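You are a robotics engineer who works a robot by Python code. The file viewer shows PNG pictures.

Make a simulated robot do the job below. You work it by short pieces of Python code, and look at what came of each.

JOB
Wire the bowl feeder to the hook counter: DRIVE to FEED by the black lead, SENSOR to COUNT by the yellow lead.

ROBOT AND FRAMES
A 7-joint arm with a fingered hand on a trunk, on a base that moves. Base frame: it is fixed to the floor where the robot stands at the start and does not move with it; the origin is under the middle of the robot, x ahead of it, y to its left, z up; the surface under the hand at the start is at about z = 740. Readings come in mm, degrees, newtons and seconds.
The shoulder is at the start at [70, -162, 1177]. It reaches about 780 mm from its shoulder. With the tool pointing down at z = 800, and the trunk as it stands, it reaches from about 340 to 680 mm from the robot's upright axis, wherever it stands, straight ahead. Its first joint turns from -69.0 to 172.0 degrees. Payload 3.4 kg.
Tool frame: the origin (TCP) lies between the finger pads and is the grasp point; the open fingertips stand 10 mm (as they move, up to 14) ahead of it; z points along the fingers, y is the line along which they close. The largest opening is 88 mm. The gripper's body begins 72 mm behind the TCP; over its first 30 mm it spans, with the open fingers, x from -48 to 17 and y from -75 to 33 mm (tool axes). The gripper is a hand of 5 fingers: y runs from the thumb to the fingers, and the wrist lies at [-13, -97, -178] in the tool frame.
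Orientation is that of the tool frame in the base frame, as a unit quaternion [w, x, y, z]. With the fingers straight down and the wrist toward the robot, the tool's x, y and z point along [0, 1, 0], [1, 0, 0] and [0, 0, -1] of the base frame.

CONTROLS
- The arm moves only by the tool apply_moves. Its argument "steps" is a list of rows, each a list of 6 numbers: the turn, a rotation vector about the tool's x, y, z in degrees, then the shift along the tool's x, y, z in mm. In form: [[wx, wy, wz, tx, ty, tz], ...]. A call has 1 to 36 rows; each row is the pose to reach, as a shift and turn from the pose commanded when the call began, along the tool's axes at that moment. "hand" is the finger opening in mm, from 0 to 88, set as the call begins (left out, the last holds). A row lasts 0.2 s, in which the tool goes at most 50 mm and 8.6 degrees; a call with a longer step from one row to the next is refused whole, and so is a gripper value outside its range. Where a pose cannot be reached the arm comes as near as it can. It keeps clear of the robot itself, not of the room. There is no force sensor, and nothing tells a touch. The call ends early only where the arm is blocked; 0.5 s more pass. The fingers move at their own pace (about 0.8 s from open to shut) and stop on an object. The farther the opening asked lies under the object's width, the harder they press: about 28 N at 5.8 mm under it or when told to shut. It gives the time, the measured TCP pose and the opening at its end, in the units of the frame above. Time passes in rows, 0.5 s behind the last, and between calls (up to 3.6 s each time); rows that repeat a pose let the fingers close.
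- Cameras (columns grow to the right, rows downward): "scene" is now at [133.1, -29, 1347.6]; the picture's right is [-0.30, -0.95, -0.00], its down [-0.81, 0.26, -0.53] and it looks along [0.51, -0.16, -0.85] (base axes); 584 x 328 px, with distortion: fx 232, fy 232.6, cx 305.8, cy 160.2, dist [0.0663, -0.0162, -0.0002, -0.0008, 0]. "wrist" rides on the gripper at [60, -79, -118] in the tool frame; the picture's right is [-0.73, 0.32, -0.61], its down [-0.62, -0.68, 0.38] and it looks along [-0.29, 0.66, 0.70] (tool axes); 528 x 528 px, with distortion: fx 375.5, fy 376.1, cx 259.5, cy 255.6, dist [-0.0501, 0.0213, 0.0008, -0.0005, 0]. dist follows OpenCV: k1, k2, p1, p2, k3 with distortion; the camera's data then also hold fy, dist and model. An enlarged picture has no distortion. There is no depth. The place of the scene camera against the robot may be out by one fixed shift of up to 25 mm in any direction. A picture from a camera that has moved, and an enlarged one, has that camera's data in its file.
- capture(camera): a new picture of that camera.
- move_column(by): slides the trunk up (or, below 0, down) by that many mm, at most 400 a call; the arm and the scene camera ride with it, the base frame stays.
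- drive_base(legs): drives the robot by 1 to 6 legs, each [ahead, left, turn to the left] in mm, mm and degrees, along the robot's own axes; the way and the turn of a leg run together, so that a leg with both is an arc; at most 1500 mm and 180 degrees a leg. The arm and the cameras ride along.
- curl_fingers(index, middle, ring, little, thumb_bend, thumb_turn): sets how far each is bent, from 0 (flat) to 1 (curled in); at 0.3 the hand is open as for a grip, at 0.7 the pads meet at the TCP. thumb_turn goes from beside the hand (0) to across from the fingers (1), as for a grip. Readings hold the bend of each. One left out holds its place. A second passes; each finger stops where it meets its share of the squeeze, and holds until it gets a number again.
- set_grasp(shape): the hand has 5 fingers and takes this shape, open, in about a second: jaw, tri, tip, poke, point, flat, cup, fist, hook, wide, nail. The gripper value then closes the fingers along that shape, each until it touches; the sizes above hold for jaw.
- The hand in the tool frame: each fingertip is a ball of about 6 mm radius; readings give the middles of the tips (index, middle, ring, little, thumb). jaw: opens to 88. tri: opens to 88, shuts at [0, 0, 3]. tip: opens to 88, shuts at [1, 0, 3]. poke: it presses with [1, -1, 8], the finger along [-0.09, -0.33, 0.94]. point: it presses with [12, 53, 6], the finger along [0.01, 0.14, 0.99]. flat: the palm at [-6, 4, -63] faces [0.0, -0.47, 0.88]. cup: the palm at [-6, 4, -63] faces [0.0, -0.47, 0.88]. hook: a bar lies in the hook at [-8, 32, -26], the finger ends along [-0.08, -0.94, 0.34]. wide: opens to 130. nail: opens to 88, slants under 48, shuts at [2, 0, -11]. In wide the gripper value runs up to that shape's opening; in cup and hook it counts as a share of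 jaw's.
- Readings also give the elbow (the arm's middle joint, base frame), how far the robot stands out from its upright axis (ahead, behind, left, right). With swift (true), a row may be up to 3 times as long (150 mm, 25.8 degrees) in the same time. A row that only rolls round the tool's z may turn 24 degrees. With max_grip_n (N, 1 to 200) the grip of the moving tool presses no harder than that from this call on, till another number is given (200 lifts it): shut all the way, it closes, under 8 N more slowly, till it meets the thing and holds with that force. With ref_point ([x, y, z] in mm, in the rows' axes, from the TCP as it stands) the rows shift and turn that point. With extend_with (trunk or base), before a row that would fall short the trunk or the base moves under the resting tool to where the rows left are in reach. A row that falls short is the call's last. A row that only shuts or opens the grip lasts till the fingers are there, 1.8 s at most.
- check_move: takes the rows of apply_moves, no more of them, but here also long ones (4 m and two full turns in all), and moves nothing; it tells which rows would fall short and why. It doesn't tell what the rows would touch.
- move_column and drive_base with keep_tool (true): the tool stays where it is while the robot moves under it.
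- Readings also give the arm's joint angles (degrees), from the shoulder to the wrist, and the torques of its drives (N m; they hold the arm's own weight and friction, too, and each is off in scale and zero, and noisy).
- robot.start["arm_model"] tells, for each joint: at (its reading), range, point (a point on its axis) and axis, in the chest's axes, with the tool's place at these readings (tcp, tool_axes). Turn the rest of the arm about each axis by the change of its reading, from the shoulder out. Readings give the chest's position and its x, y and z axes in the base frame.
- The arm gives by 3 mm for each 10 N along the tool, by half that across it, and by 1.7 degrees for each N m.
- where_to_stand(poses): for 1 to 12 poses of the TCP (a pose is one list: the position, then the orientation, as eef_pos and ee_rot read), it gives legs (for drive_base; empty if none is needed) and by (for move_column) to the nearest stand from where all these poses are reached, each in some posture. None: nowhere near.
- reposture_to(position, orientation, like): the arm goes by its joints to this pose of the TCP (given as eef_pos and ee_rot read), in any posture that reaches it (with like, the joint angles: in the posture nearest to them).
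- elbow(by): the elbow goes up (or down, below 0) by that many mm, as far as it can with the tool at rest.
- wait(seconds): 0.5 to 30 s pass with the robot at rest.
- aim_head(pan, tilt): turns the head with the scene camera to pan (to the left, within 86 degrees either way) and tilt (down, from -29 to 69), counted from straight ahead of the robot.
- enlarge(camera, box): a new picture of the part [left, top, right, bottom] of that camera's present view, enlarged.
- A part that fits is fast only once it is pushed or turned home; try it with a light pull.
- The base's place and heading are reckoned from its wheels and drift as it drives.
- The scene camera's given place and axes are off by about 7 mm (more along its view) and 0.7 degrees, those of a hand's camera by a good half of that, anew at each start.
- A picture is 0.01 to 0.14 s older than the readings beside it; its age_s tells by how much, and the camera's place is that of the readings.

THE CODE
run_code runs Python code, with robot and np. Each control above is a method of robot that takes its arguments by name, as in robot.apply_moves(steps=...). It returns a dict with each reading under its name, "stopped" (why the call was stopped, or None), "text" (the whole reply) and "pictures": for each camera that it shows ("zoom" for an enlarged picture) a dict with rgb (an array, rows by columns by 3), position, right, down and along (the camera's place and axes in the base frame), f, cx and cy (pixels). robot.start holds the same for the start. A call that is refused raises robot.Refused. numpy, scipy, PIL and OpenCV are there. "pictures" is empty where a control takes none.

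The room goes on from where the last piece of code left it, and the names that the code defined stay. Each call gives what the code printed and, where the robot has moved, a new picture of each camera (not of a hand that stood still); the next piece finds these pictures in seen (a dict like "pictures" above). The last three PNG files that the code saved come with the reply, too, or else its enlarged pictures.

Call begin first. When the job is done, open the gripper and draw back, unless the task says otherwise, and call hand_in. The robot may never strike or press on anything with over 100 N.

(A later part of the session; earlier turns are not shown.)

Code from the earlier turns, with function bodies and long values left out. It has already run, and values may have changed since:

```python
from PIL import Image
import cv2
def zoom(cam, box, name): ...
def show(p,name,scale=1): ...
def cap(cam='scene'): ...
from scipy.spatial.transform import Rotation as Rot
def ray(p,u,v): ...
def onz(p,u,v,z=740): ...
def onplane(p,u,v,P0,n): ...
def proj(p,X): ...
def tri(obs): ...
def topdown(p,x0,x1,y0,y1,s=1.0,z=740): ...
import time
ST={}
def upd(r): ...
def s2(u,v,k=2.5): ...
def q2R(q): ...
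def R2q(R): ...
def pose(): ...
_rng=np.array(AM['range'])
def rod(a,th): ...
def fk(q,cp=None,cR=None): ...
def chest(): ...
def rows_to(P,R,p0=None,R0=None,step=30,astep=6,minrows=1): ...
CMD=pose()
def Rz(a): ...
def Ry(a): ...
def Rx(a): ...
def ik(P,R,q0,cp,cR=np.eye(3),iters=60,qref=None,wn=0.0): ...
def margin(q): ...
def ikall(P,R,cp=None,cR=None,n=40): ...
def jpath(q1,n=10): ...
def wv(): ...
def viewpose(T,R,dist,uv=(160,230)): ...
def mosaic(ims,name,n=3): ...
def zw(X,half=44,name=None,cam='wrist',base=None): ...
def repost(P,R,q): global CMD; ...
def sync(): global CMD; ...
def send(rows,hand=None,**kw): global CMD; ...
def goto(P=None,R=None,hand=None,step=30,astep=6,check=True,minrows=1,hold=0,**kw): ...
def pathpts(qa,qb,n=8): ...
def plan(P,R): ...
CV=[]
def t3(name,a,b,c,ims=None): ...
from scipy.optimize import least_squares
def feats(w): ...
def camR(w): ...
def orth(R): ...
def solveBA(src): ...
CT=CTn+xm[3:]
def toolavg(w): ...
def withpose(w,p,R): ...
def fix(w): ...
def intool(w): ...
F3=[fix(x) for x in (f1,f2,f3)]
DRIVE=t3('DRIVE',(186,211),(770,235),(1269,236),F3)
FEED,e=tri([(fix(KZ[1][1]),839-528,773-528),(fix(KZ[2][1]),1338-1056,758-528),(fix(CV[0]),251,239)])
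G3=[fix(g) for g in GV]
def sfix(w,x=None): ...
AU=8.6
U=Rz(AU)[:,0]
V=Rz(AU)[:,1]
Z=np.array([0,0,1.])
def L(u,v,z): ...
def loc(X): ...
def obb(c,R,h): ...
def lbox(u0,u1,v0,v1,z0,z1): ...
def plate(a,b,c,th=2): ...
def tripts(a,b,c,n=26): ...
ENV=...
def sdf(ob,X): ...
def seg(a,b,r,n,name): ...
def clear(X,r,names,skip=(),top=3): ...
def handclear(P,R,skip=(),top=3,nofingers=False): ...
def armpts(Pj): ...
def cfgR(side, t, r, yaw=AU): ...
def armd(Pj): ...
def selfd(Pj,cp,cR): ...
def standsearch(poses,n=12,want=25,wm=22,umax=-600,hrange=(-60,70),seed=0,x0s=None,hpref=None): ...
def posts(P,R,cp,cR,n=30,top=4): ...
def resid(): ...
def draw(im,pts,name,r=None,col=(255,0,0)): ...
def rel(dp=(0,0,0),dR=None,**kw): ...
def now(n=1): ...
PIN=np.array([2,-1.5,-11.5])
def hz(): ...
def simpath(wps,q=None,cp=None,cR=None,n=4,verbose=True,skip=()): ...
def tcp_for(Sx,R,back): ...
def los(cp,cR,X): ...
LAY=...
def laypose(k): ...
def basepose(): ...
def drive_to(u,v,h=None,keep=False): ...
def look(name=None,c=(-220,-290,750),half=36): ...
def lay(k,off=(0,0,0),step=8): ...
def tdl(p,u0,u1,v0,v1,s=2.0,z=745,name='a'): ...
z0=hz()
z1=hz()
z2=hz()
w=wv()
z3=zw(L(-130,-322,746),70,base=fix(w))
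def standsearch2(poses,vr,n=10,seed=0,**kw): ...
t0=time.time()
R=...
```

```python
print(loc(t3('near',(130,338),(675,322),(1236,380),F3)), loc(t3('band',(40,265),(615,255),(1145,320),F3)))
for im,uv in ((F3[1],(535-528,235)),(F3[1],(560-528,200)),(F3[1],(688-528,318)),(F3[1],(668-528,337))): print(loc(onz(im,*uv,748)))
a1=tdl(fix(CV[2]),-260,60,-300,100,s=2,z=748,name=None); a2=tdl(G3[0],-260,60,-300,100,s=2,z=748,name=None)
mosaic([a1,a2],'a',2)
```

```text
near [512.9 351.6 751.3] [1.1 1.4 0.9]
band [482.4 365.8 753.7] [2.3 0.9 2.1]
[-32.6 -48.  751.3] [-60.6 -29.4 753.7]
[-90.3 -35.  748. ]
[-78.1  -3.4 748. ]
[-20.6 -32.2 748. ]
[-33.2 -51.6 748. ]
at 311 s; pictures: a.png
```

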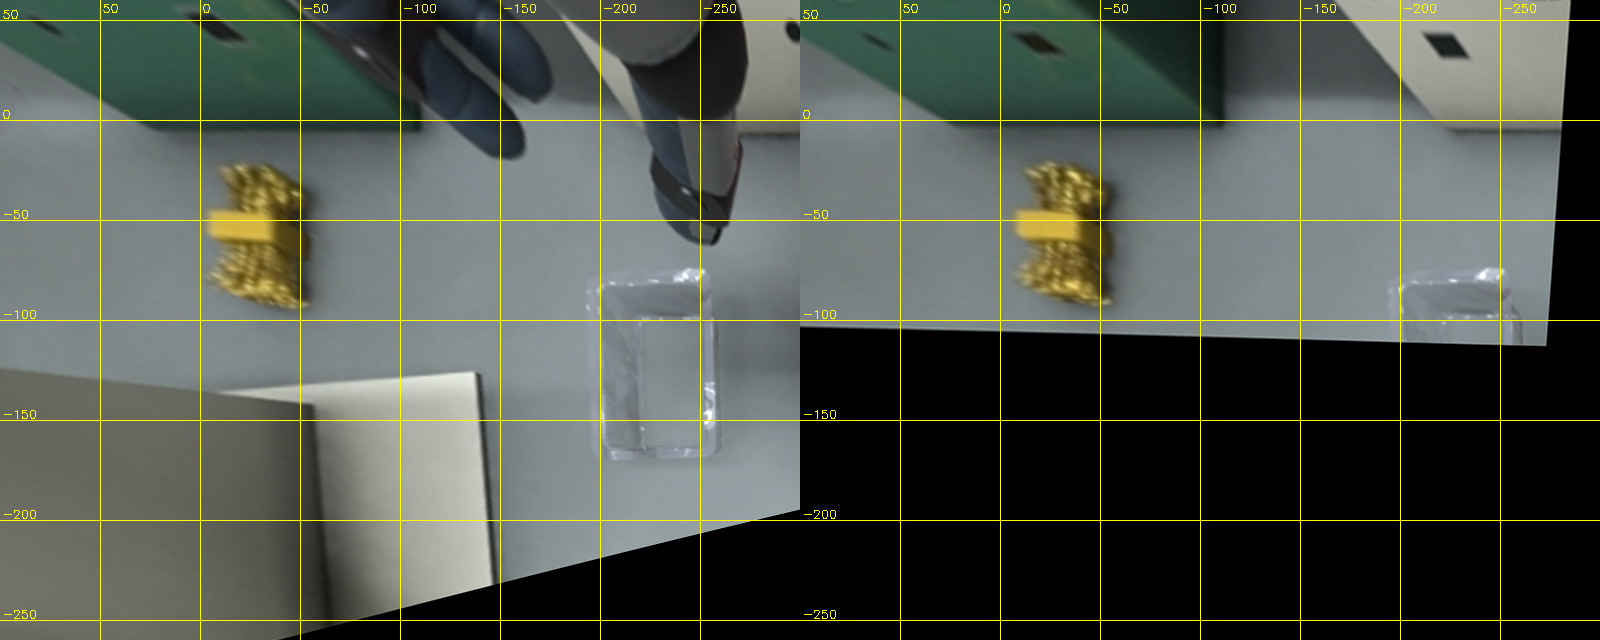

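```python
ENV['gold']=lbox(-92,-22,-55,-15,740,754); ENV['tray']=lbox(-170,-82,-268,-203,740,762)
def pathopt(poses,x0,want=22,wm=20,umax=-585,wb=(1,0.15,3,0.15),wq=1/25,nfev=30,fixed=None):
    m=len(poses); sc=np.r_[100,100,30,100,[30]*7]
    def one(k,x):
        P,R=poses[k]; x=x*sc; cp,cR,q=L(x[0],x[1],x[3]),Rz(AU+x[2]),x[4:]
        p,Rt,Pj,_,_=fk(q,cp,cR)
        return np.concatenate([(p-P)/1.0,np.degrees(Rot.from_matrix(Rt@R.T).as_rotvec())*3,np.maximum(want-armd(Pj),0)/3,np.maximum(wm-np.minimum(q-_rng[:,0],_rng[:,1]-q),0)/4,[max(20-selfd(Pj,cp,cR),0)/4,max(35-q[3],0)/4]])
    W_=np.r_[np.array(wb)*[10,10,3,10],[wq*30]*7]
    def res(x):
        X=x.reshape(m,11); return np.concatenate([one(k,X[k]) for k in range(m)]+[(np.diff(X,axis=0)*W_).ravel()])
    def jac(x):
        X=x.reshape(m,11); n=len(one(0,X[0])); J=np.zeros((m*n+(m-1)*11,m*11))
        for k in range(m):
            f0=one(k,X[k])
            for i in range(11):
                y=X[k].copy(); y[i]+=1e-4; J[k*n:(k+1)*n,k*11+i]=(one(k,y)-f0)/1e-4
        for k in range(m-1):
            for i in range(11): J[m*n+k*11+i,k*11+i]=-W_[i]; J[m*n+k*11+i,(k+1)*11+i]=W_[i]
        return J
    lo=np.tile(np.r_[-1000,-900,-60,950,_rng[:,0]]/sc,m); hi=np.tile(np.r_[umax,440,80,1445,_rng[:,1]]/sc,m)
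    x0=np.array(x0,float); x0=np.tile(x0,(m,1)) if x0.ndim==1 else x0
    s=least_squares(res,np.clip((x0/sc).ravel(),lo+1e-4,hi-1e-4),jac=jac,bounds=(lo,hi),max_nfev=nfev)
    X=s.x.reshape(m,11)*sc; print('cost',round(s.cost,1))
    for k in range(m):
        x=X[k]; p,Rt,Pj,_,_=fk(x[4:],L(x[0],x[1],x[3]),Rz(AU+x[2]))
        print(loc(poses[k][0]).round(),x[:4].round(),x[4:].round(),'mg',round(margin(x[4:])),clear(*armpts(Pj),top=2),handclear(*poses[k],top=2,skip=('table',)))
    return X
def pp(u,v,z,t,r,y=0,pin=None):
    R=cfgR(1,t,r,AU+y); return L(u,v,z)-R@(PIN if pin is None else pin),R
t0=time.time()
PA=[pp(-130,-322,747,8,0),pp(-130,-322,820,8,15),pp(-110,-280,850,10,45),pp(-80,-180,850,10,55),pp(-65,-80,820,10,55),pp(-55,0,782,10,55),pp(-17,0,780,18,55)]
XA_=pathopt(PA,[-590,-270,35,1150,70,25,-100,65,-105,55,0])
PB=[pp(-130,-322,747,8,0),pp(-100,-322,820,8,0),pp(-60,-290,850,10,0),pp(-60,-220,850,10,0),pp(-60,-150,840,10,0),pp(-55,-80,820,10,0),pp(-55,0,782,10,0),pp(-17,0,780,18,0)]
x0=np.array([[-590,loc(p[0])[1]+266,50,1298+p[0][2]-770,41.9,69,-125,66.7,-124.4,40.9,6.4] for p in PB])
XB_=pathopt(PB,x0,wb=(0.3,0.02,3,0.05),wq=1/6)
print(time.time()-t0)
```

```text
cost 8.3
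[-130. -323.  735.] [-606. -249.   44. 1309.] [  53.   43. -128.   72. -115.   62.   12.] mg 19 [(52.6, 'poster', 'fore'), (68.0, 'shelf', 'fore')] [(12.5, 'tray', 'thumb'), (36.2, 'spool', 'thumb')]
[-130. -320.  808.] [-606. -291.   43. 1319.] [  62.   56. -123.   94. -123.   61.   17.] mg 20 [(60.8, 'shelf', 'fore'), (64.8, 'big', 'fore')] [(62.0, 'tray', 'thumb'), (65.3, 'scrap', 'index')]
[-110. -273.  841.] [-605. -330.   43. 1272.] [  64.   69. -110.  107. -129.   45.   17.] mg 35 [(51.7, 'shelf', 'fore'), (57.2, 'big', 'fore')] [(37.9, 'shelf', 'cam'), (55.2, 'big', 'cam')]
[ -80. -171.  842.] [-603. -322.   43. 1213.] [  67.   64. -100.  104. -119.   46.   12.] mg 35 [(26.0, 'shelf', 'fore'), (34.1, 'big', 'fore')] [(29.1, 'shelf', 'wrist'), (42.3, 'big', 'wrist')]
[-65. -71. 812.] [-600. -293.   43. 1148.] [  69.   55.  -92.   97. -114.   55.    9.] mg 26 [(15.2, 'poster', 'fore'), (21.7, 'shelf', 'upper')] [(13.0, 'poster', 'wrist'), (36.8, 'shelf', 'wrist')]
[-55.   9. 774.] [-595. -273.   44. 1071.] [  73.   47.  -88.   91. -110.   62.    9.] mg 19 [(20.0, 'poster', 'fore'), (21.3, 'gusset', 'fore')] [(-1.3, 'gold', 'index'), (17.3, 'bowl', 'cam')]
[-15.   9. 772.] [-595. -268.   44. 1066.] [  75.   46.  -91.   87. -115.   61.   14.] mg 20 [(24.9, 'shelf', 'upper'), (29.3, 'poster', 'fore')] [(-3.1, 'gold', 'index'), (7.5, 'feeder', 'thumb')]
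cost 30.4
[-130. -323.  735.] [-668.   27.   46. 1265.] [  35.   70. -124.   58. -111.   31.  -14.] mg 23 [(32.2, 'poster', 'fore'), (102.8, 'tray', 'fore')] [(12.5, 'tray', 'thumb'), (36.2, 'spool', 'thumb')]
[-100. -323.  808.] [-645.   20.   47. 1335.] [  36.   70. -123.   58. -110.   32.  -15.] mg 24 [(42.1, 'poster', 'fore'), (54.6, 'shelf', 'fore')] [(51.7, 'poster', 'wrist'), (54.7, 'tray', 'thumb')]
[ -60. -292.  838.] [-627.   47.   48. 1354.] [  37.   71. -123.   57. -110.   33.  -15.] mg 24 [(15.5, 'shelf', 'fore'), (26.3, 'big', 'fore')] [(18.2, 'shelf', 'wrist'), (34.3, 'big', 'wrist')]
[ -60. -222.  838.] [-617.  117.   48. 1361.] [  36.   71. -124.   57. -111.   32.  -13.] mg 23 [(11.6, 'poster', 'fore'), (12.7, 'shelf', 'fore')] [(12.6, 'poster', 'wrist'), (18.2, 'shelf', 'wrist')]
[ -60. -151.  828.] [-609.  183.   48. 1356.] [  35.   70. -125.   58. -112.   31.  -10.] mg 22 [(14.0, 'shelf', 'fore'), (14.2, 'gusset', 'fore')] [(16.0, 'gusset', 'wrist'), (18.4, 'poster', 'wrist')]
[-55. -82. 808.] [-602.  246.   49. 1342.] [  35.   69. -125.   59. -113.   31.   -7.] mg 22 [(16.5, 'shelf', 'fore'), (18.2, 'poster', 'fore')] [(32.9, 'poster', 'wrist'), (36.1, 'gusset', 'flange')]
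[-55.  -2. 770.] [-585.  310.   50. 1320.] [  34.   67. -127.   60. -116.   31.    1.] mg 20 [(19.0, 'poster', 'fore'), (39.4, 'shelf', 'fore')] [(20.3, 'gold', 'index'), (43.8, 'feeder', 'thumb')]
[-15.  -1. 768.] [-600.  305.   51. 1296.] [  36.   68. -127.   56. -120.   31.    5.] mg 20 [(21.2, 'poster', 'fore'), (38.6, 'shelf', 'fore')] [(7.5, 'feeder', 'thumb'), (13.5, 'bowl', 'index')]
9.879887104034424
at 311 s; pictures: none, as the robot has not moved
```

```python
goto(L(-230,-400,900),step=20)
upd(robot.move_column(by=170)); sync()
drive_to(-680,20,None)
upd(robot.aim_head(pan=-40,tilt=69))
def jcheck(q1,n=10,q0=None,verbose=True):
    q0=np.array(ST['joint angles']) if q0 is None else q0; worst=(1e9,)
    for s in np.linspace(0,1,n+1):
        p,R,Pj,_,_=fk(q0+(q1-q0)*s,*chest()); c=min(handclear(p,R,top=1)[0],clear(*armpts(Pj),top=1)[0]); worst=min(worst,c)
        if verbose: print(round(s,1),loc(p),c,round(selfd(Pj,*chest())))
    return worst
print(ST['chest position'],loc(CMD[0]))
```

```text
base [-678.7   20.4    8.2] tcp [-289.7 -448.7 1068.2] [82.6, 88.8, -114.3, 106.0, 47.3, -80.9, 129.6]
[-136.2, 321.0, 1397.6] [-289.7 -448.7 1068.2]
at 319 s; pictures: scene, wrist
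```

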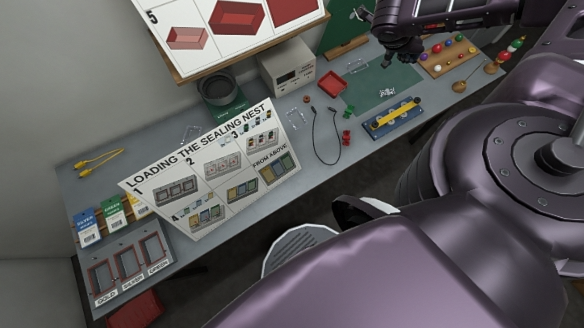

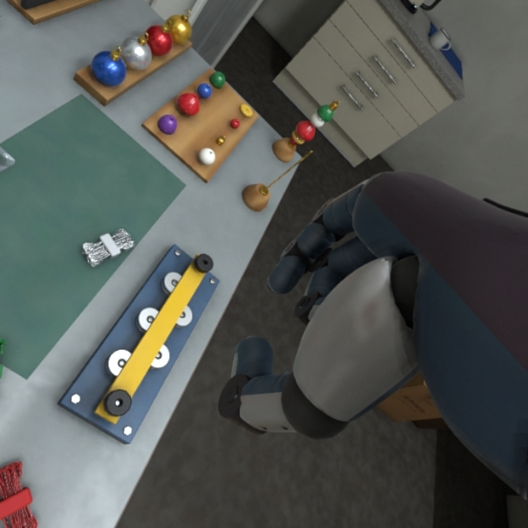

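```python
drive_to(-679,20,47,keep=True)
P,R=pp(-240,-400,1020,8,0)
q,e=ik(P,R,[45,80,-124,80,-115,45,-14],*chest()); print(q,e); print(jcheck(q))
```

```text
base [-678.2   18.8   47.5] tcp [-284.7 -446.8 1067.9] [75.8, 137.5, -124.6, 102.1, 48.2, -58.8, 125.3]
[  44.9  108.8 -127.4   99.1 -142.2   38.9   -2.8] 2.5607655553692257e-06
0.0 [-286.7 -444.9 1068.9] (185.9, 'shelf', 'cam') 110
0.1 [-236.  -451.3 1083.3] (165.7, 'shelf', 'index') 116
0.2 [-193.4 -437.1 1092. ] (110.2, 'shelf', 'index') 121
0.3 [-165.  -409.4 1091.2] (79.1, 'shelf', 'index') 126
0.4 [-153.7 -377.4 1080.4] (74.7, 'shelf', 'index') 130
0.5 [-159.4 -349.7 1062.2] (84.8, 'shelf', 'little') 135
0.6 [-178.5 -333.5 1040.7] (112.9, 'shelf', 'little') 139
0.7 [-204.3 -332.9 1021.2] (127.1, 'shelf', 'thumb') 142
0.8 [-228.5 -347.8 1007.9] (147.6, 'shelf', 'thumb') 146
0.9 [-242.6 -373.6 1003.6] (144.6, 'shelf', 'cam') 149
1.0 [-240.4 -401.5 1008.3] (132.1, 'shelf', 'cam') 151
(74.7, 'shelf', 'index')
at 325 s; pictures: scene, wrist
```

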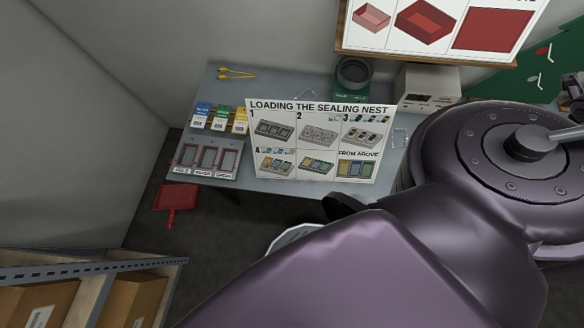

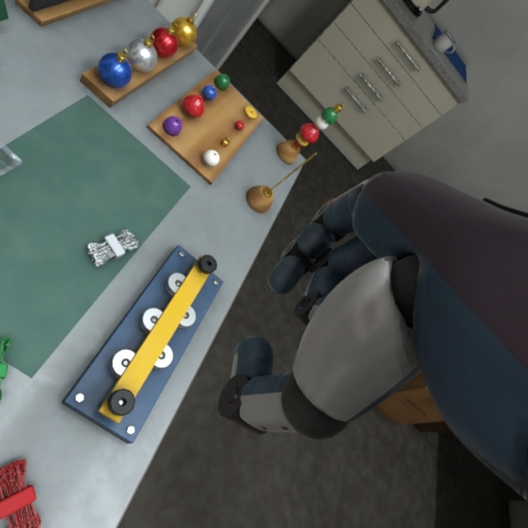

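```python
repost(P,R,q); print(ST['joint angles'])
P,R=pp(-175,-335,890,8,0)
q,e=ik(P,R,[35,70,-124,58,-111,31,-14],*chest()); print(q,e); c=jcheck(q,verbose=False); print(c)
if c[0]>30:
    repost(P,R,q); print(ST['joint angles'],loc(ST['eef_pos']))
upd(robot.aim_head(pan=-60,tilt=50))
w=fix(wv()); tdl(w,-400,20,-520,-150)
```

```text
[43.8, 108.7, -126.9, 99.5, -143.0, 38.6, -1.4]
[  36.1   76.4 -126.5   71.  -126.    32.8    2.2] 9.109177861861925e-06
(59.6, 'shelf', 'cam')
[36.3, 77.1, -125.8, 72.2, -126.8, 34.0, 2.4] [-175.  -336.9  878.3]
at 332 s; pictures: scene, wrist, a.png
```

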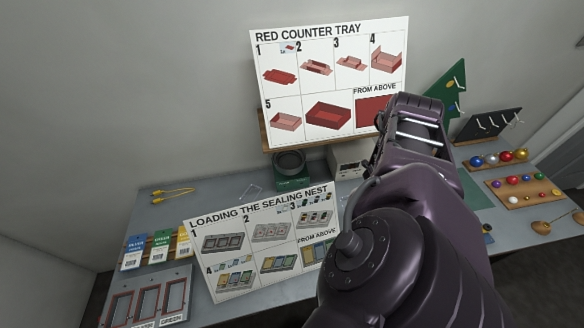

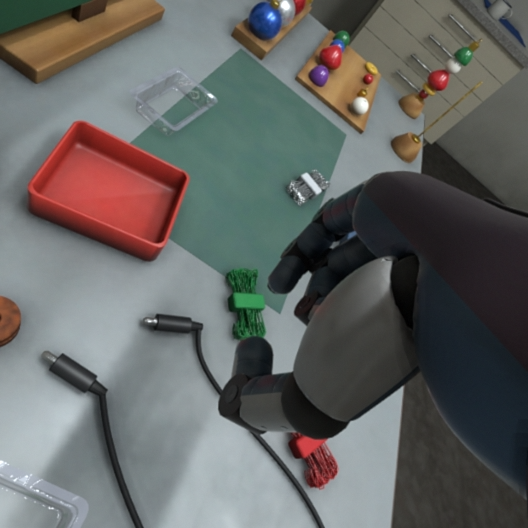

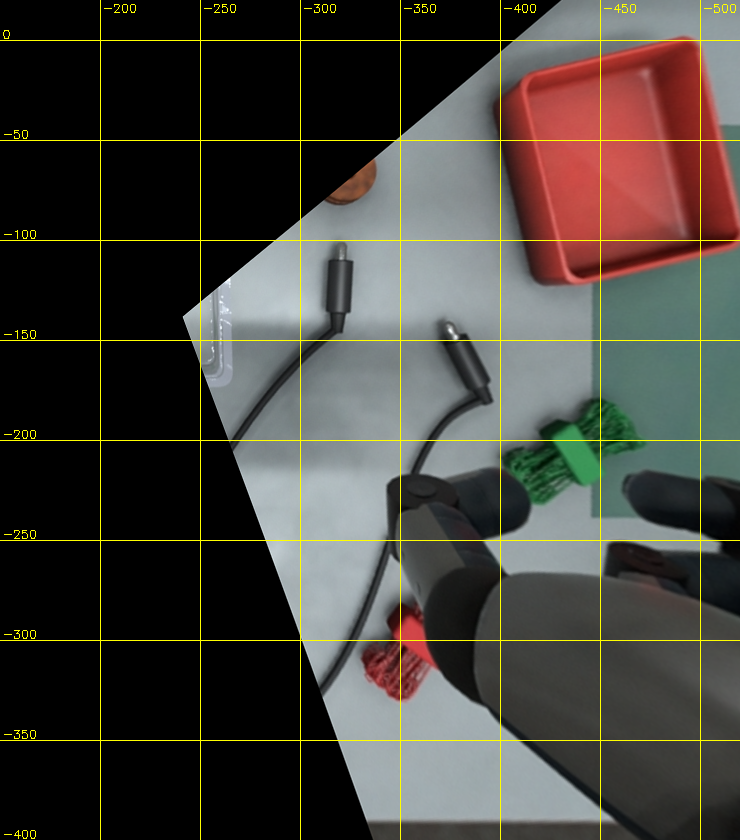

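```python
drive_to(-650,27,None)
upd(robot.move_column(by=-105)); sync()
P,R=pp(-140,-335,785,10,0,-2); goto(P,R); upd(robot.wait(seconds=0.5)); w=resid(); print(ST['joint angles'])
b1=zw(L(-122,-320,746),70,base=fix(w))
P,R=pp(-130,-318,768,10,0,-2); goto(P,R,step=10); upd(robot.wait(seconds=0.5)); w=resid()
b2=zw(L(-122,-320,746),70,base=fix(w)); mosaic([b1,b2],'a',2)
```

```text
base [-648.6   27.3   47.5] tcp [-146.3 -330.1  878.3] [36.2, 77.1, -125.8, 72.3, -126.9, 33.9, 2.5]
meas-cmd [1.0, 0.46, -2.31] [0.0, -0.09, -0.06] w 24.1
[34.1, 75.5, -124.7, 68.2, -124.5, 32.1, 3.1]
meas-cmd [0.76, 1.2, -0.61] [0.06, -0.13, 0.02] w 24.1
at 338 s; pictures: scene, wrist, a.png
```

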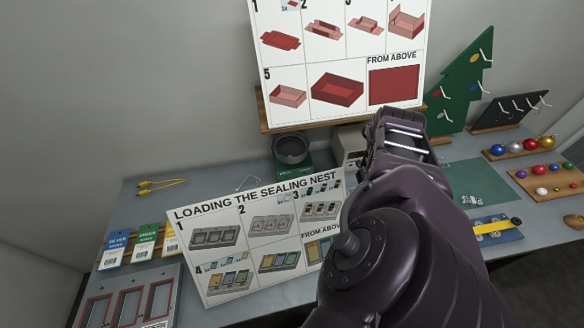

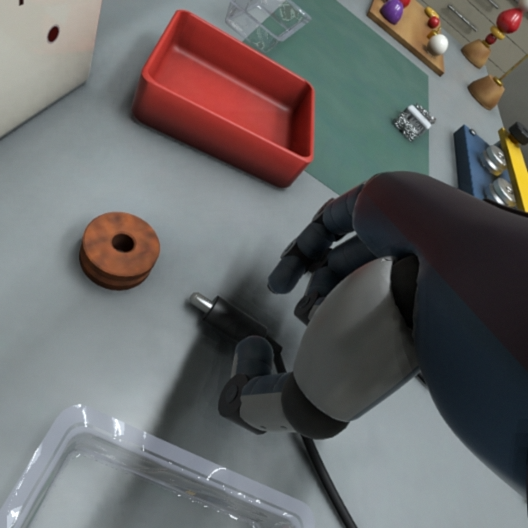

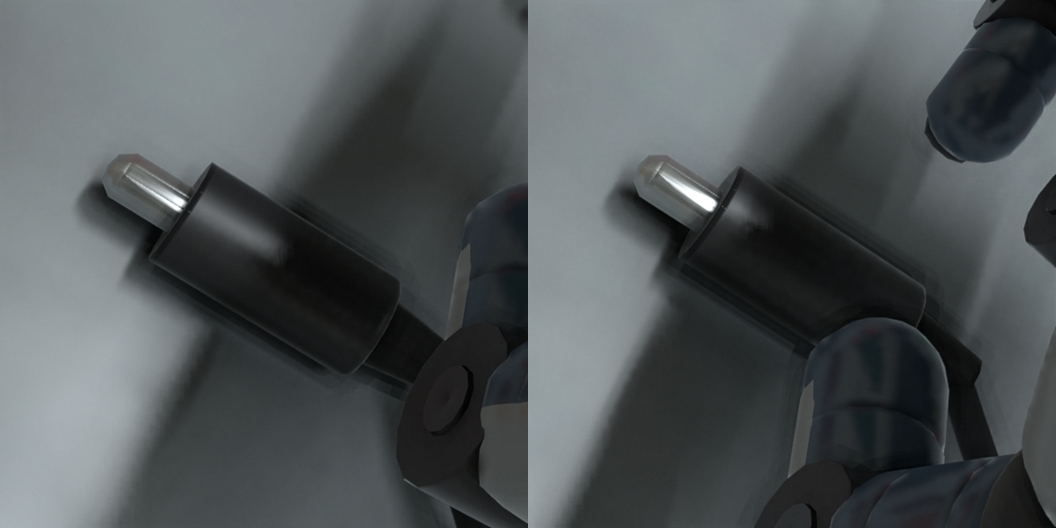

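```python
B2=[fix(b1),fix(b2)]
for im,k,pts_ in ((B2[0],0,[(107,167),(181,212),(373,326)]),(B2[1],528,[(638,168),(710,214),(961,375)])):
    print([loc(onz(im,u-k,v,746.2)) for u,v in pts_])
S1=onz(B2[1],710-528,214,746.2); T1=onz(B2[1],638-528,168,746.2); E1p=onz(B2[1],961-528,375,746.2)
yawp=np.degrees(np.arctan2(*(T1-E1p)[1::-1])); a=Rz(yawp)[:,0]; print(yawp-AU)
off=toolavg(w)[0]-CMD[0]; off=np.array([0.8,0.8,-1.2])
RG=cfgR(1,10,0,yawp); C1=S1-18*a
goto(C1+[0,0,5]-RG@PIN-off,RG,step=6,hand=21); resid()
goto(C1+[0,0,-1.0]-RG@PIN-off,RG,step=2); w=resid(); print(ST['fingertips'])
def hz6(c=(238,298)): return zw(c,44,base={'rgb':np.zeros((528,528,3))})
ref0=hz6(); z0=hz()
send([[0]*6]*6,hand=0,max_grip_n=5); w=resid(); ref1=hz6(); z1=hz()
mosaic([z0,z1,ref0,ref1],'a',2)
```

```text
[array([-101.4, -320.6,  746.2]), array([-111. , -320.1,  746.2]), array([-136.5, -319.1,  746.2])]
[array([-101.4, -320.5,  746.2]), array([-111. , -320. ,  746.2]), array([-145.8, -318.3,  746.2])]
-2.851191281528771
meas-cmd [-1.0, 0.53, -1.57] [-0.3, 0.18, -0.12] w 20.7
meas-cmd [1.08, 1.55, -0.23] [-0.3, 0.18, -0.16] w 20.4
[[1.9, 15.7, -11.3], [-6.3, -3.7, -39.4], [-21.1, -6.7, -46.4], [-31.3, -7.1, -52.1], [2.3, -16.5, -11.7]]
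meas-cmd [1.84, 1.64, -1.04] [-0.3, 0.15, -0.11] w 9.1
at 342 s; pictures: scene, wrist, a.png
```

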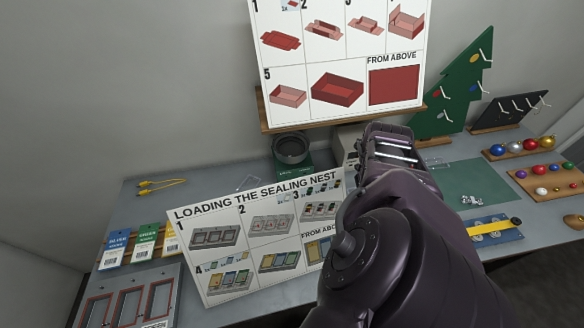

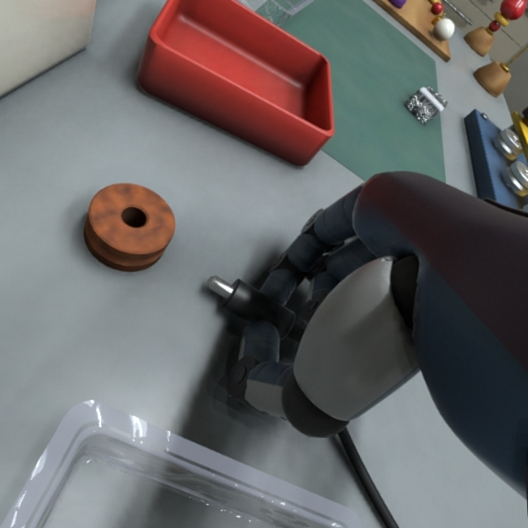

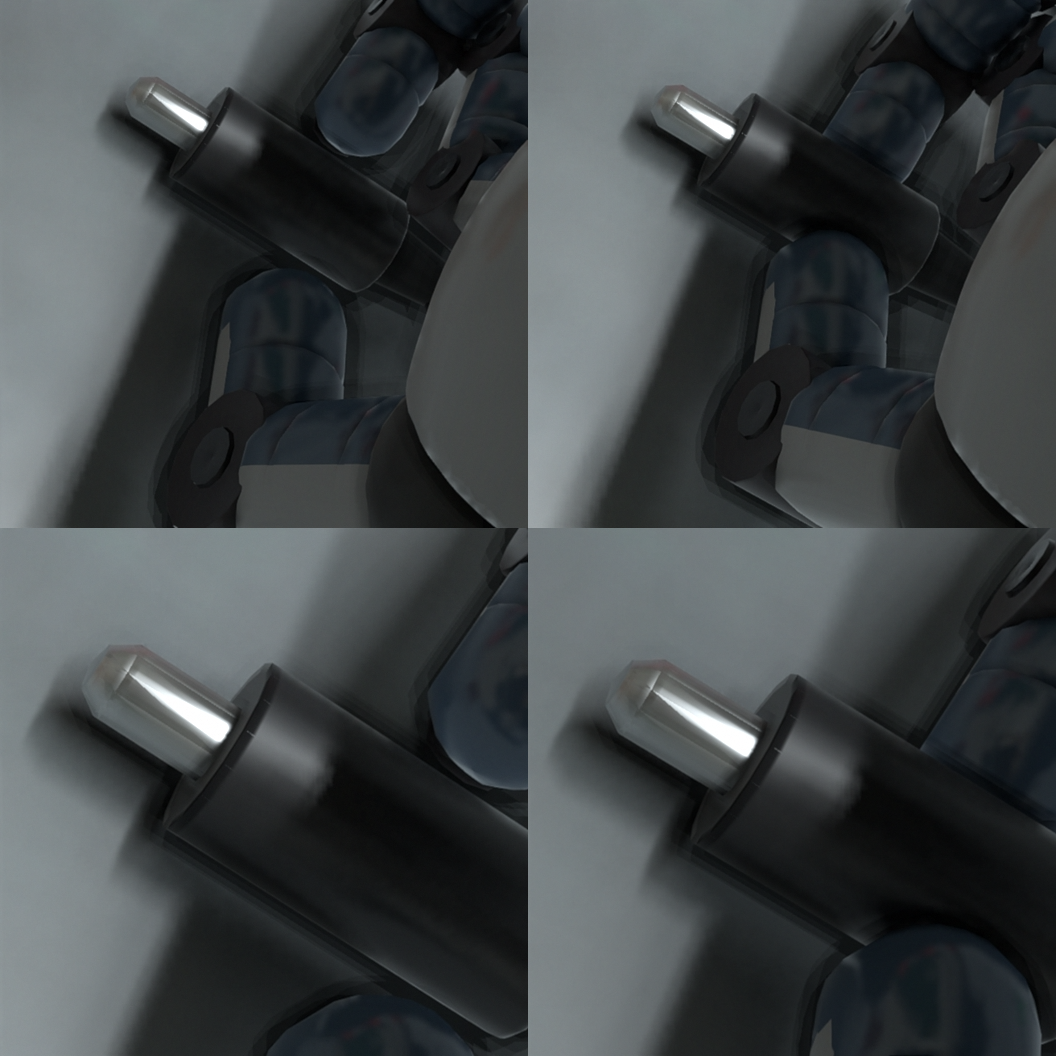

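```python
send([[0]*6]*4,hand=0,max_grip_n=12); ref2=hz6()
rel([0,0,15],step=5); r3=hz6()
upd(robot.move_column(by=55)); sync(); r4=hz6(); print(loc(CMD[0]),ST['joint angles'],ST['fingertips'])
mosaic([ref2,r3,r4],'a',3)
```

```text
[-128.8 -319.3  802.6] [32.3, 70.0, -122.8, 61.1, -116.8, 32.5, -2.2] [[3.7, 7.9, -10.1], [-7.3, -2.3, -49.2], [-21.3, -3.0, -55.1], [-31.2, -5.0, -59.2], [3.2, -12.4, -12.3]]
at 345 s; pictures: scene, wrist, a.png
```

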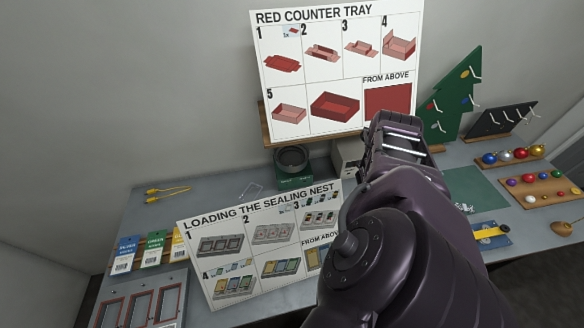

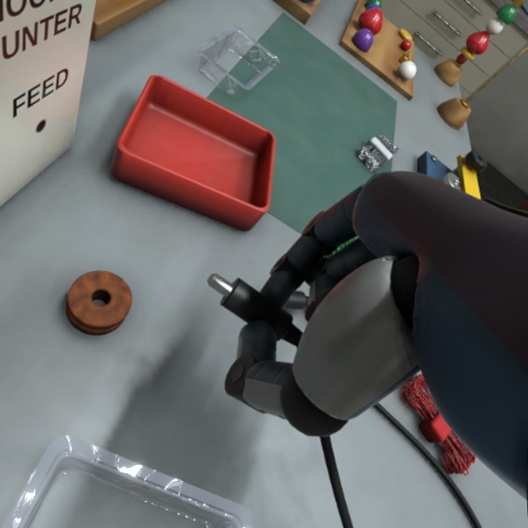

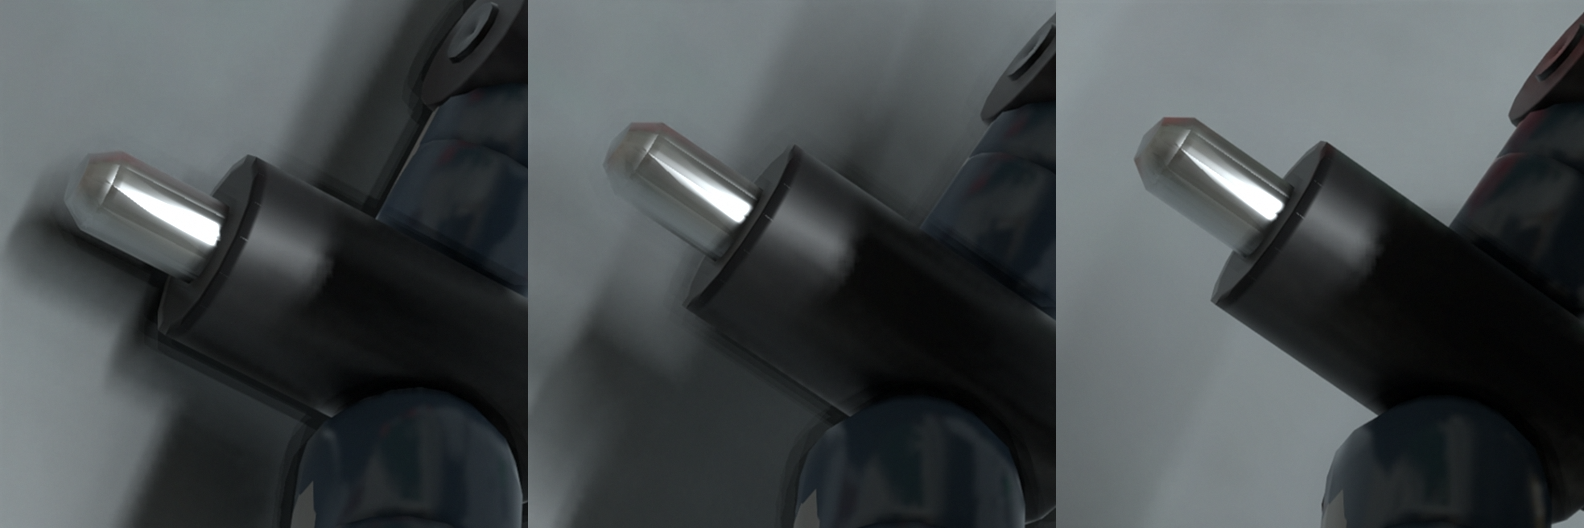

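```python
from scipy.ndimage import map_coordinates, gaussian_filter
def pproj(im,X):
    X=np.atleast_2d(X)-im['position']; d=X@im['along']
    return np.c_[im['cx']+im['f']*(X@im['right'])/d, im['cy']+im['f']*(X@im['down'])/d]
DIM=dict(rb=6.1,rp=2.75,Lp=9.6,ch=1.5,rt=1.3,cb=0.45)
def paxis(x):  # x: shoulder xyz (tool), pitch t (toward +z), yaw (toward +y)
    t,y=np.radians(x[3]),np.radians(x[4]); return np.array([np.cos(t)*np.cos(y),np.sin(y),np.sin(t)*np.cos(y)])
def pmodel(x,cam,D=None):
    D=D or DIM; S=np.array(x[:3]); a=paxis(x); c=cam-S; n=c-a*(c@a); dist=np.linalg.norm(n); n/=dist; m=np.cross(a,n)
    def ring(s,r,ang): return S+a*s+r*(np.cos(ang)[:,None]*n+np.sin(ang)[:,None]*m)
    cur=[]
    for sg in (1,-1):
        ang=np.array([sg*np.arccos(D['rb']/dist)]); cur.append(('body',np.vstack([ring(s,D['rb'],ang) for s in np.linspace(-1,-8.5,10)]),1))
        ang=np.array([sg*np.arccos(D['rp']/dist)]); cur.append(('pin',np.vstack([ring(s,D['rp'],ang) for s in np.linspace(2.8,D['Lp']-D['ch']-0.4,8)]),1))
        cur.append(('far',ring(0,D['rb']-D['cb'],sg*np.radians(np.linspace(108,142,6))),1))
    cur.append(('near',ring(-D['cb'],D['rb'],np.radians(np.linspace(-65,65,16))),1))
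    cur.append(('tip',ring(D['Lp'],D['rt'],np.radians(np.linspace(135,225,5))),1))
    return cur
def edges(im,cur,rng_):
    g=gaussian_filter(np.log(im['rgb'].astype(float)+12),(0.9,0.9,0)); out=[]
    for nm,X,_ in cur:
        uv=pproj(im,X); t=np.gradient(uv,axis=0); t/=np.linalg.norm(t,axis=1)[:,None]; n=np.c_[-t[:,1],t[:,0]]
        s=np.arange(-rng_,rng_+0.01,0.25); res_=[]
        for p_,n_,t_ in zip(uv,n,t):
            pr=0
            for k in (-2,0,2):
                q=p_+t_*k+s[:,None]*n_; pr=pr+np.array([map_coordinates(g[...,c],[q[:,1],q[:,0]],order=1,mode='nearest') for c in range(3)])
            gr=np.linalg.norm(np.gradient(pr,axis=1),axis=0)*np.exp(-0.5*(s/(rng_*0.9))**2); i=gr.argmax(); res_.append((p_+s[i]*n_,n_,gr[i]))
        out.append(res_)
    return out
def pfit(z,x0,name=None,rngs=(10,6,4,3),prior=None,freeD=(),ret=False):
    im=intool(z); x=np.r_[x0,[DIM[k] for k in freeD]]
    mk=lambda x: pmodel(x,im['position'],{**DIM,**dict(zip(freeD,x[5:]))})
    for rg in rngs:
        E=edges(im,mk(x),rg); Pm=np.array([e[0] for c in E for e in c]); Nm=np.array([e[1] for c in E for e in c]); Wt=np.minimum(np.array([e[2] for c in E for e in c])/0.06,1)
        def res(x):
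            uv=pproj(im,np.vstack([c[1] for c in mk(x)])); r=((uv-Pm)*Nm).sum(1)*Wt
            return np.r_[np.sign(r)*np.sqrt(2*np.log1p(r*r/2)),prior(x) if prior else []]
        s=least_squares(res,x); x=s.x
    img=im['rgb'].copy(); img=(255*(img/255.)**0.6).astype(np.uint8)
    for c in mk(x): cv2.polylines(img,[(pproj(im,c[1])*8).astype(np.int32)],False,(255,0,0),1,cv2.LINE_AA,3)
    for p_ in Pm: cv2.circle(img,tuple((p_*8).astype(int).tolist()),10,(0,255,0),-1,cv2.LINE_AA,3)
    a=paxis(x); print('S',x[:3].round(2).tolist(),'t,yaw',x[3:5].round(1),'tip',(x[:3]+a*DIM['Lp']).round(2).tolist(),'pinch',(x[:3]-18*a).round(1),'rms',np.sqrt(np.mean(s.fun**2)).round(2),dict(zip(freeD,x[5:].round(2))))
    if name: Image.fromarray(img).save(name+'.png')
    return x,img
def pinit(z,A,Bc,tip,depth=None):
    im=intool(z); mid=(np.array(A)+Bc)/2; d=2*DIM['rb']*im['f']/np.linalg.norm(np.array(A)-Bc) if depth is None else depth
    o,w_=ray(im,*mid); S=o+w_*d/(w_@im['along'])
    s=least_squares(lambda y: np.r_[pproj(im,S+paxis(np.r_[S,y])*DIM['Lp'])[0]-tip,y[1]*0.5],[5,0]); return np.r_[S,s.x]
pt_,Rt_=toolavg(ref0); Sref=Rt_.T@(onz(fix(ref0),219,747-528,746.15)-pt_); print('table-based shoulder',Sref)
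x0=pinit(ref0,(272,663-528),(165,829-528),(92,668-528)); print(x0)
xr,i0=pfit(ref0,np.r_[Sref,10,0],prior=lambda x: np.r_[(x[2]-Sref[2])*50,(x[3]-10)*20],freeD=('rb','rp','Lp','cb'))
xr2,i1=pfit(ref0,x0)
mosaic([i0,i1],'a',2)
```

```text
table-based shoulder [19.4 -0.6 -8.5]
[ 20.3  -2.1 -10.6   1.2  -6.9]
S [19.83, -0.53, -8.47] t,yaw [10.   0.1] tip [29.28, -0.52, -6.81] pinch [  2.1  -0.5 -11.6] rms 0.4 {'rb': np.float64(6.18), 'rp': np.float64(2.69), 'Lp': np.float64(9.06), 'cb': np.float64(0.78)}
S [19.88, -1.01, -9.13] t,yaw [ 8.4 -0.8] tip [29.37, -1.14, -7.72] pinch [  2.1  -0.8 -11.8] rms 0.76 {}
at 345 s; pictures: a.png
```

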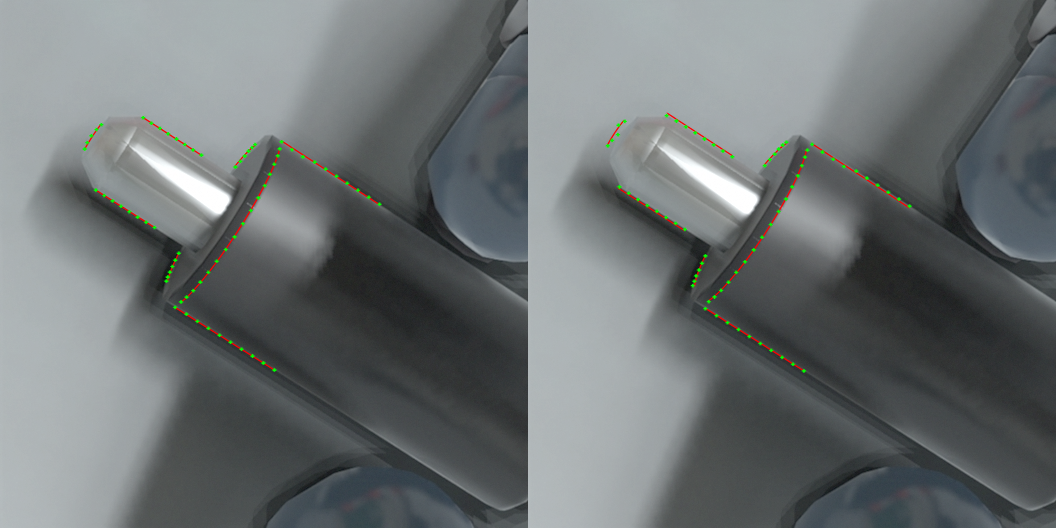

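```python
DIM.update(rb=6.18,rp=2.69,Lp=9.06,cb=0.78)
XP=xr[:5]; ims=[]
def pauto(z,xp,name=None):
    best=None
    import io,contextlib
    for dt,dy in [(0,0),(-6,0),(6,0),(0,-5),(0,5)]:
        x0=xp.copy(); pin=xp[:3]-18*paxis(xp); x0[3]+=dt; x0[4]+=dy; x0[:3]=pin+18*paxis(x0)
        f=io.StringIO()
        with contextlib.redirect_stdout(f): x,img=pfit(z,x0,rngs=(18,10,5,3))
        E=edges(intool(z),pmodel(x,CT),1.5); sc=np.mean([min(e[2],0.15) for c in E for e in c])
        if best is None or sc>best[0]: best=(sc,x,img,f.getvalue())
    print(round(best[0],3),best[3].strip())
    if name: Image.fromarray(best[2]).save(name+'.png')
    return best[1],best[2]
for z in (ref1,ref2,r3,r4):
    XP,im_=pauto(z,XP); ims.append(im_)
mosaic(ims,'a',2)
```

```text
0.114 S [19.65, -1.19, -8.1] t,yaw [13.9  0.7] tip [28.45, -1.07, -5.93] pinch [  2.2  -1.4 -12.4] rms 0.6 {}
0.112 S [20.05, -2.9, -8.65] t,yaw [12.9 -4.8] tip [28.85, -3.66, -6.64] pinch [  2.6  -1.4 -12.7] rms 0.55 {}
0.1 S [19.82, -0.67, -7.51] t,yaw [14.4  4.2] tip [28.57, -0.01, -5.26] pinch [  2.4  -2.  -12. ] rms 0.66 {}
0.133 S [19.78, -0.18, -7.26] t,yaw [12.5  4.1] tip [28.6, 0.46, -5.31] pinch [  2.2  -1.5 -11.1] rms 0.52 {}
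at 345 s; pictures: a.png
```

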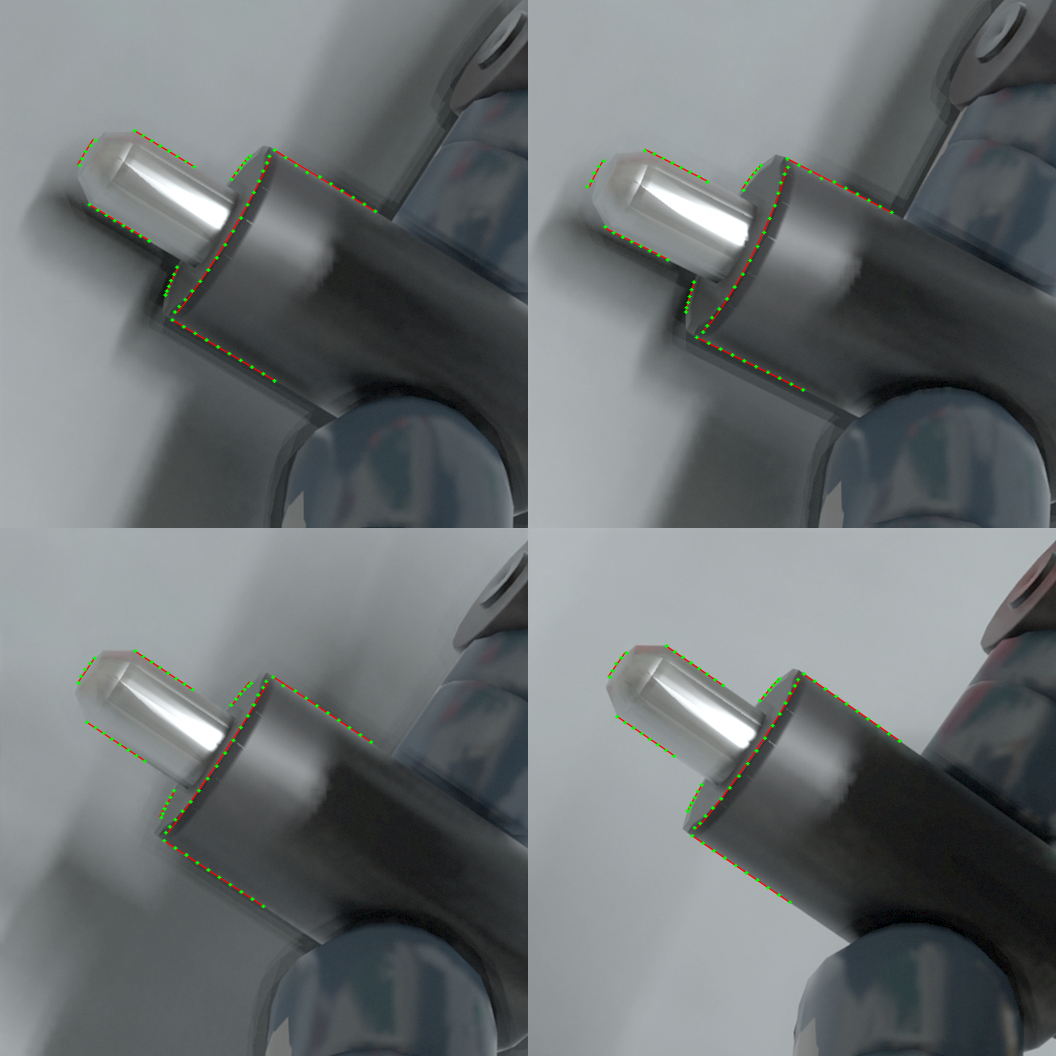

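```python
P,R=pp(-95,-305,815,10,0,0); goto(P,R,step=10); w=resid(); print(ST['joint angles'])
def slide(du,dv,dz,q=None):
    cp,cR=chest(); cp=cp+du*U+dv*V+dz*Z
    p,R,Pj,_,_=fk(ST['joint angles'] if q is None else q,cp,cR)
    p0=fk(ST['joint angles'],*chest())[0]; e=np.array(ST['eef_pos'])-p0
    return sorted(handclear(p+e,R,top=3)+clear(*armpts(Pj+e*0.7),top=3))[:3]
def slidetab(dus,dzs,dvs,q=None):
    for dz in dzs:
        for du in dus:
            c=[slide(du,dv,dz,q)[0] for dv in dvs]; print('dz',dz,'du',du,' '.join('%3d%s'%(x[0],x[1][0]) for x in c))
slidetab([15,25,35,45],[-15,10,30],range(0,330,40))
print(basepose())
zf=zw(FEED,44,base=fix(w)); draw(fix(zf),[FEED],'a')
```

```text
meas-cmd [-0.11, -0.3, 1.34] [0.18, -0.14, 0.06] w 6.8
[33.8, 68.1, -121.6, 54.8, -111.3, 32.0, -12.2]
dz -15 du 15  23p -13p -25p -23p -20p -17p -14p -11p  -7p
dz -15 du 25  25p  -8p -18p -14p -11p  -8p  -5p  -1p   1p
dz -15 du 35  29p  -1p  -9p  -5p  -2g   0p   4p   7p  11p
dz -15 du 45  22s   6p   0p   3p   6g  10p  13p  17p  20p
dz 10 du 15  29p  -4p -16p -13p -11g  -7p  -4p  -1p   1p
dz 10 du 25  31s   1p  -8p  -5p  -2g   1p   4p   7p  11p
dz 10 du 35  22s   8p   0p   3p   6g  10p  13p  17p  20p
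dz 10 du 45  14s  14s   9p  12p  14s  14s  14s  17s  29p
dz 30 du 15  34s   3p  -9p  -6p  -4g   0p   3p   6p   9p
dz 30 du 25  24s   9p   0p   2p   4g   8p  12p  15p  18p
dz 30 du 35  15s  15s   8p  11p  13g  15s  15s  18s  28p
dz 30 du 45   6s   6s   6s   6s   6s   6s   6s   9s  32s
(np.float64(-649.6461615419337), np.float64(26.184477354238894), np.float64(47.45568173768866))
at 346 s; pictures: scene, wrist, a.png
```

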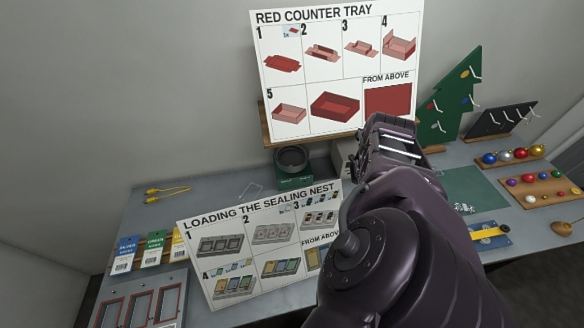

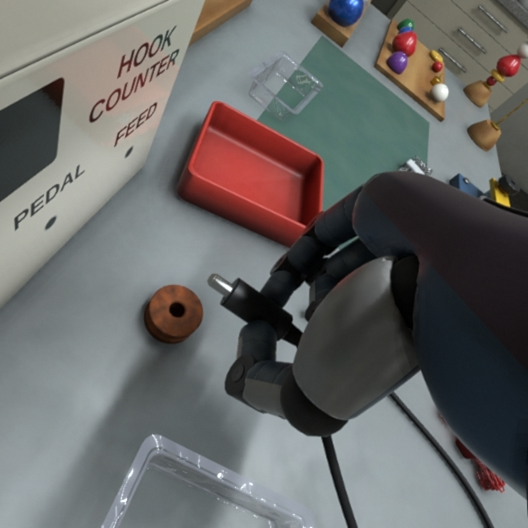

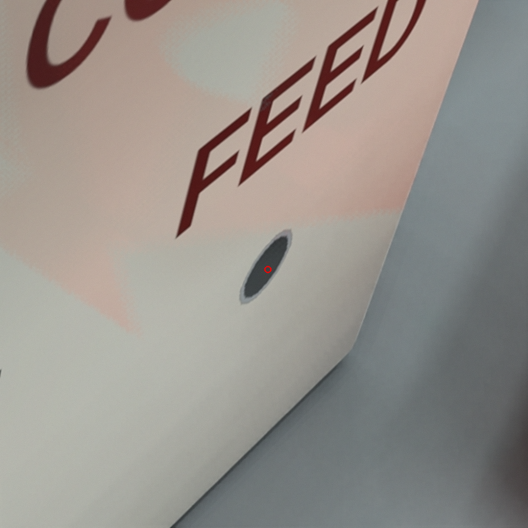

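```python
upd(robot.move_column(by=15)); sync()
b=basepose(); drive_to(b[0]+45,b[1],None)
slidetab([-3,0,3],[0],range(0,330,40))
upd(robot.aim_head(pan=-55,tilt=50))
b=basepose(); drive_to(b[0],b[1]+55,None); print(slide(0,0,0)); w=wv()
XP,im_=pauto(hz6(),XP,'a'); look('b',c=(-130,-130,1000),half=40)
```

```text
base [-602.6   25.7   47.4] tcp [ -47.8 -308.1  819.1] [34.6, 68.0, -122.9, 54.9, -111.0, 31.7, -12.0]
dz 0 du -3  12s  12s  11p  12s  12s  12s  12s  15s  31p
dz 0 du 0   9s   9s   9s   9s   9s   9s   9s  12s  33p
dz 0 du 3   6s   6s   6s   6s   6s   6s   6s  10s  33s
base [-604.7   82.1   47.4] tcp [ -50.5 -252.6  820.3] [34.7, 68.2, -122.9, 55.2, -111.2, 31.8, -11.8]
[(11.0, 'shelf', 'fore'), (13.6, 'poster', 'fore'), (21.2, 'big', 'fore')]
0.126 S [19.58, -0.48, -7.4] t,yaw [12.4  3.1] tip [28.41, 0.01, -5.46] pinch [  2.   -1.5 -11.2] rms 0.57 {}
at 351 s; pictures: scene, wrist, a.png, b.png
```

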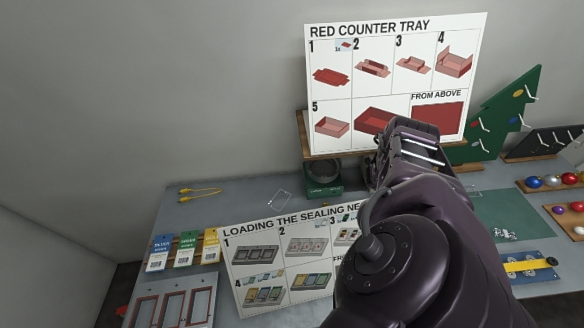

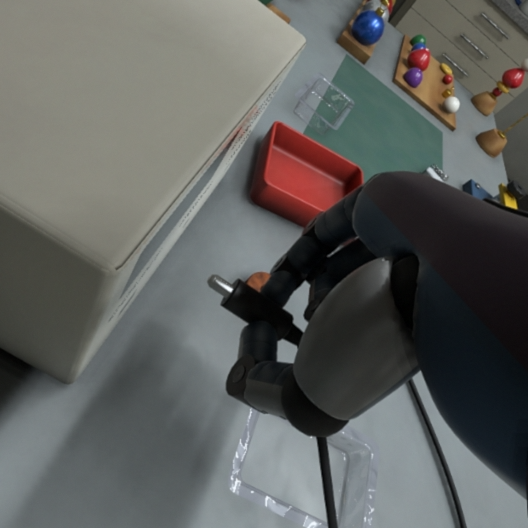

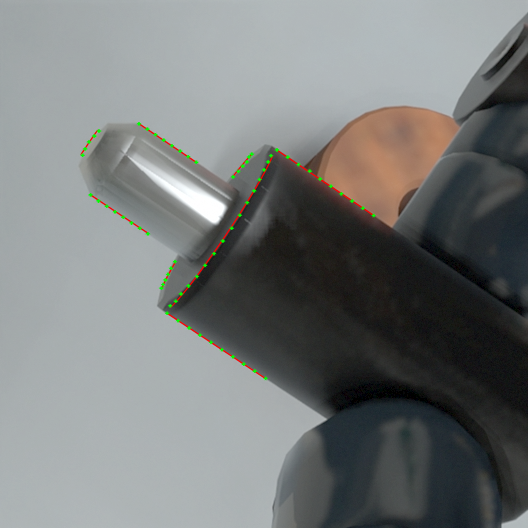

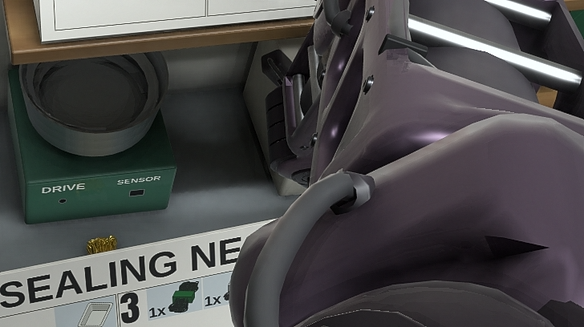

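```python
ims=[]
for k in range(2):
    b=basepose(); r=drive_to(-604.5,b[1]+60,None); print(slide(0,0,0),ST['joint torques']); ims.append(wv())
    if r.get('stopped'): break
mosaic(ims,'a',2); XP,im_=pauto(hz6(),XP)
```

```text
base [-604.5  142.4   47.3] tcp [ -48.3 -193.1  820.1] [34.7, 68.1, -122.9, 55.1, -111.2, 31.8, -11.8]
[(9.9, 'shelf', 'fore'), (16.1, 'poster', 'fore'), (20.0, 'big', 'fore')] [2.75, 10.19, 1.16, -3.65, -0.1, 0.41, -0.13]
base [-604.4  200.7   47.3] tcp [ -49.9 -135.5  820.6] [34.7, 68.1, -122.9, 55.1, -111.2, 31.8, -11.8]
[(10.7, 'shelf', 'fore'), (20.0, 'poster', 'fore'), (20.9, 'big', 'fore')] [2.68, 9.85, 1.07, -3.5, -0.07, 0.44, -0.15]
0.142 S [19.51, -0.63, -7.3] t,yaw [12.  2.] tip [28.37, -0.32, -5.43] pinch [  1.9  -1.3 -11. ] rms 0.54 {}
at 354 s; pictures: scene, wrist, a.png
```

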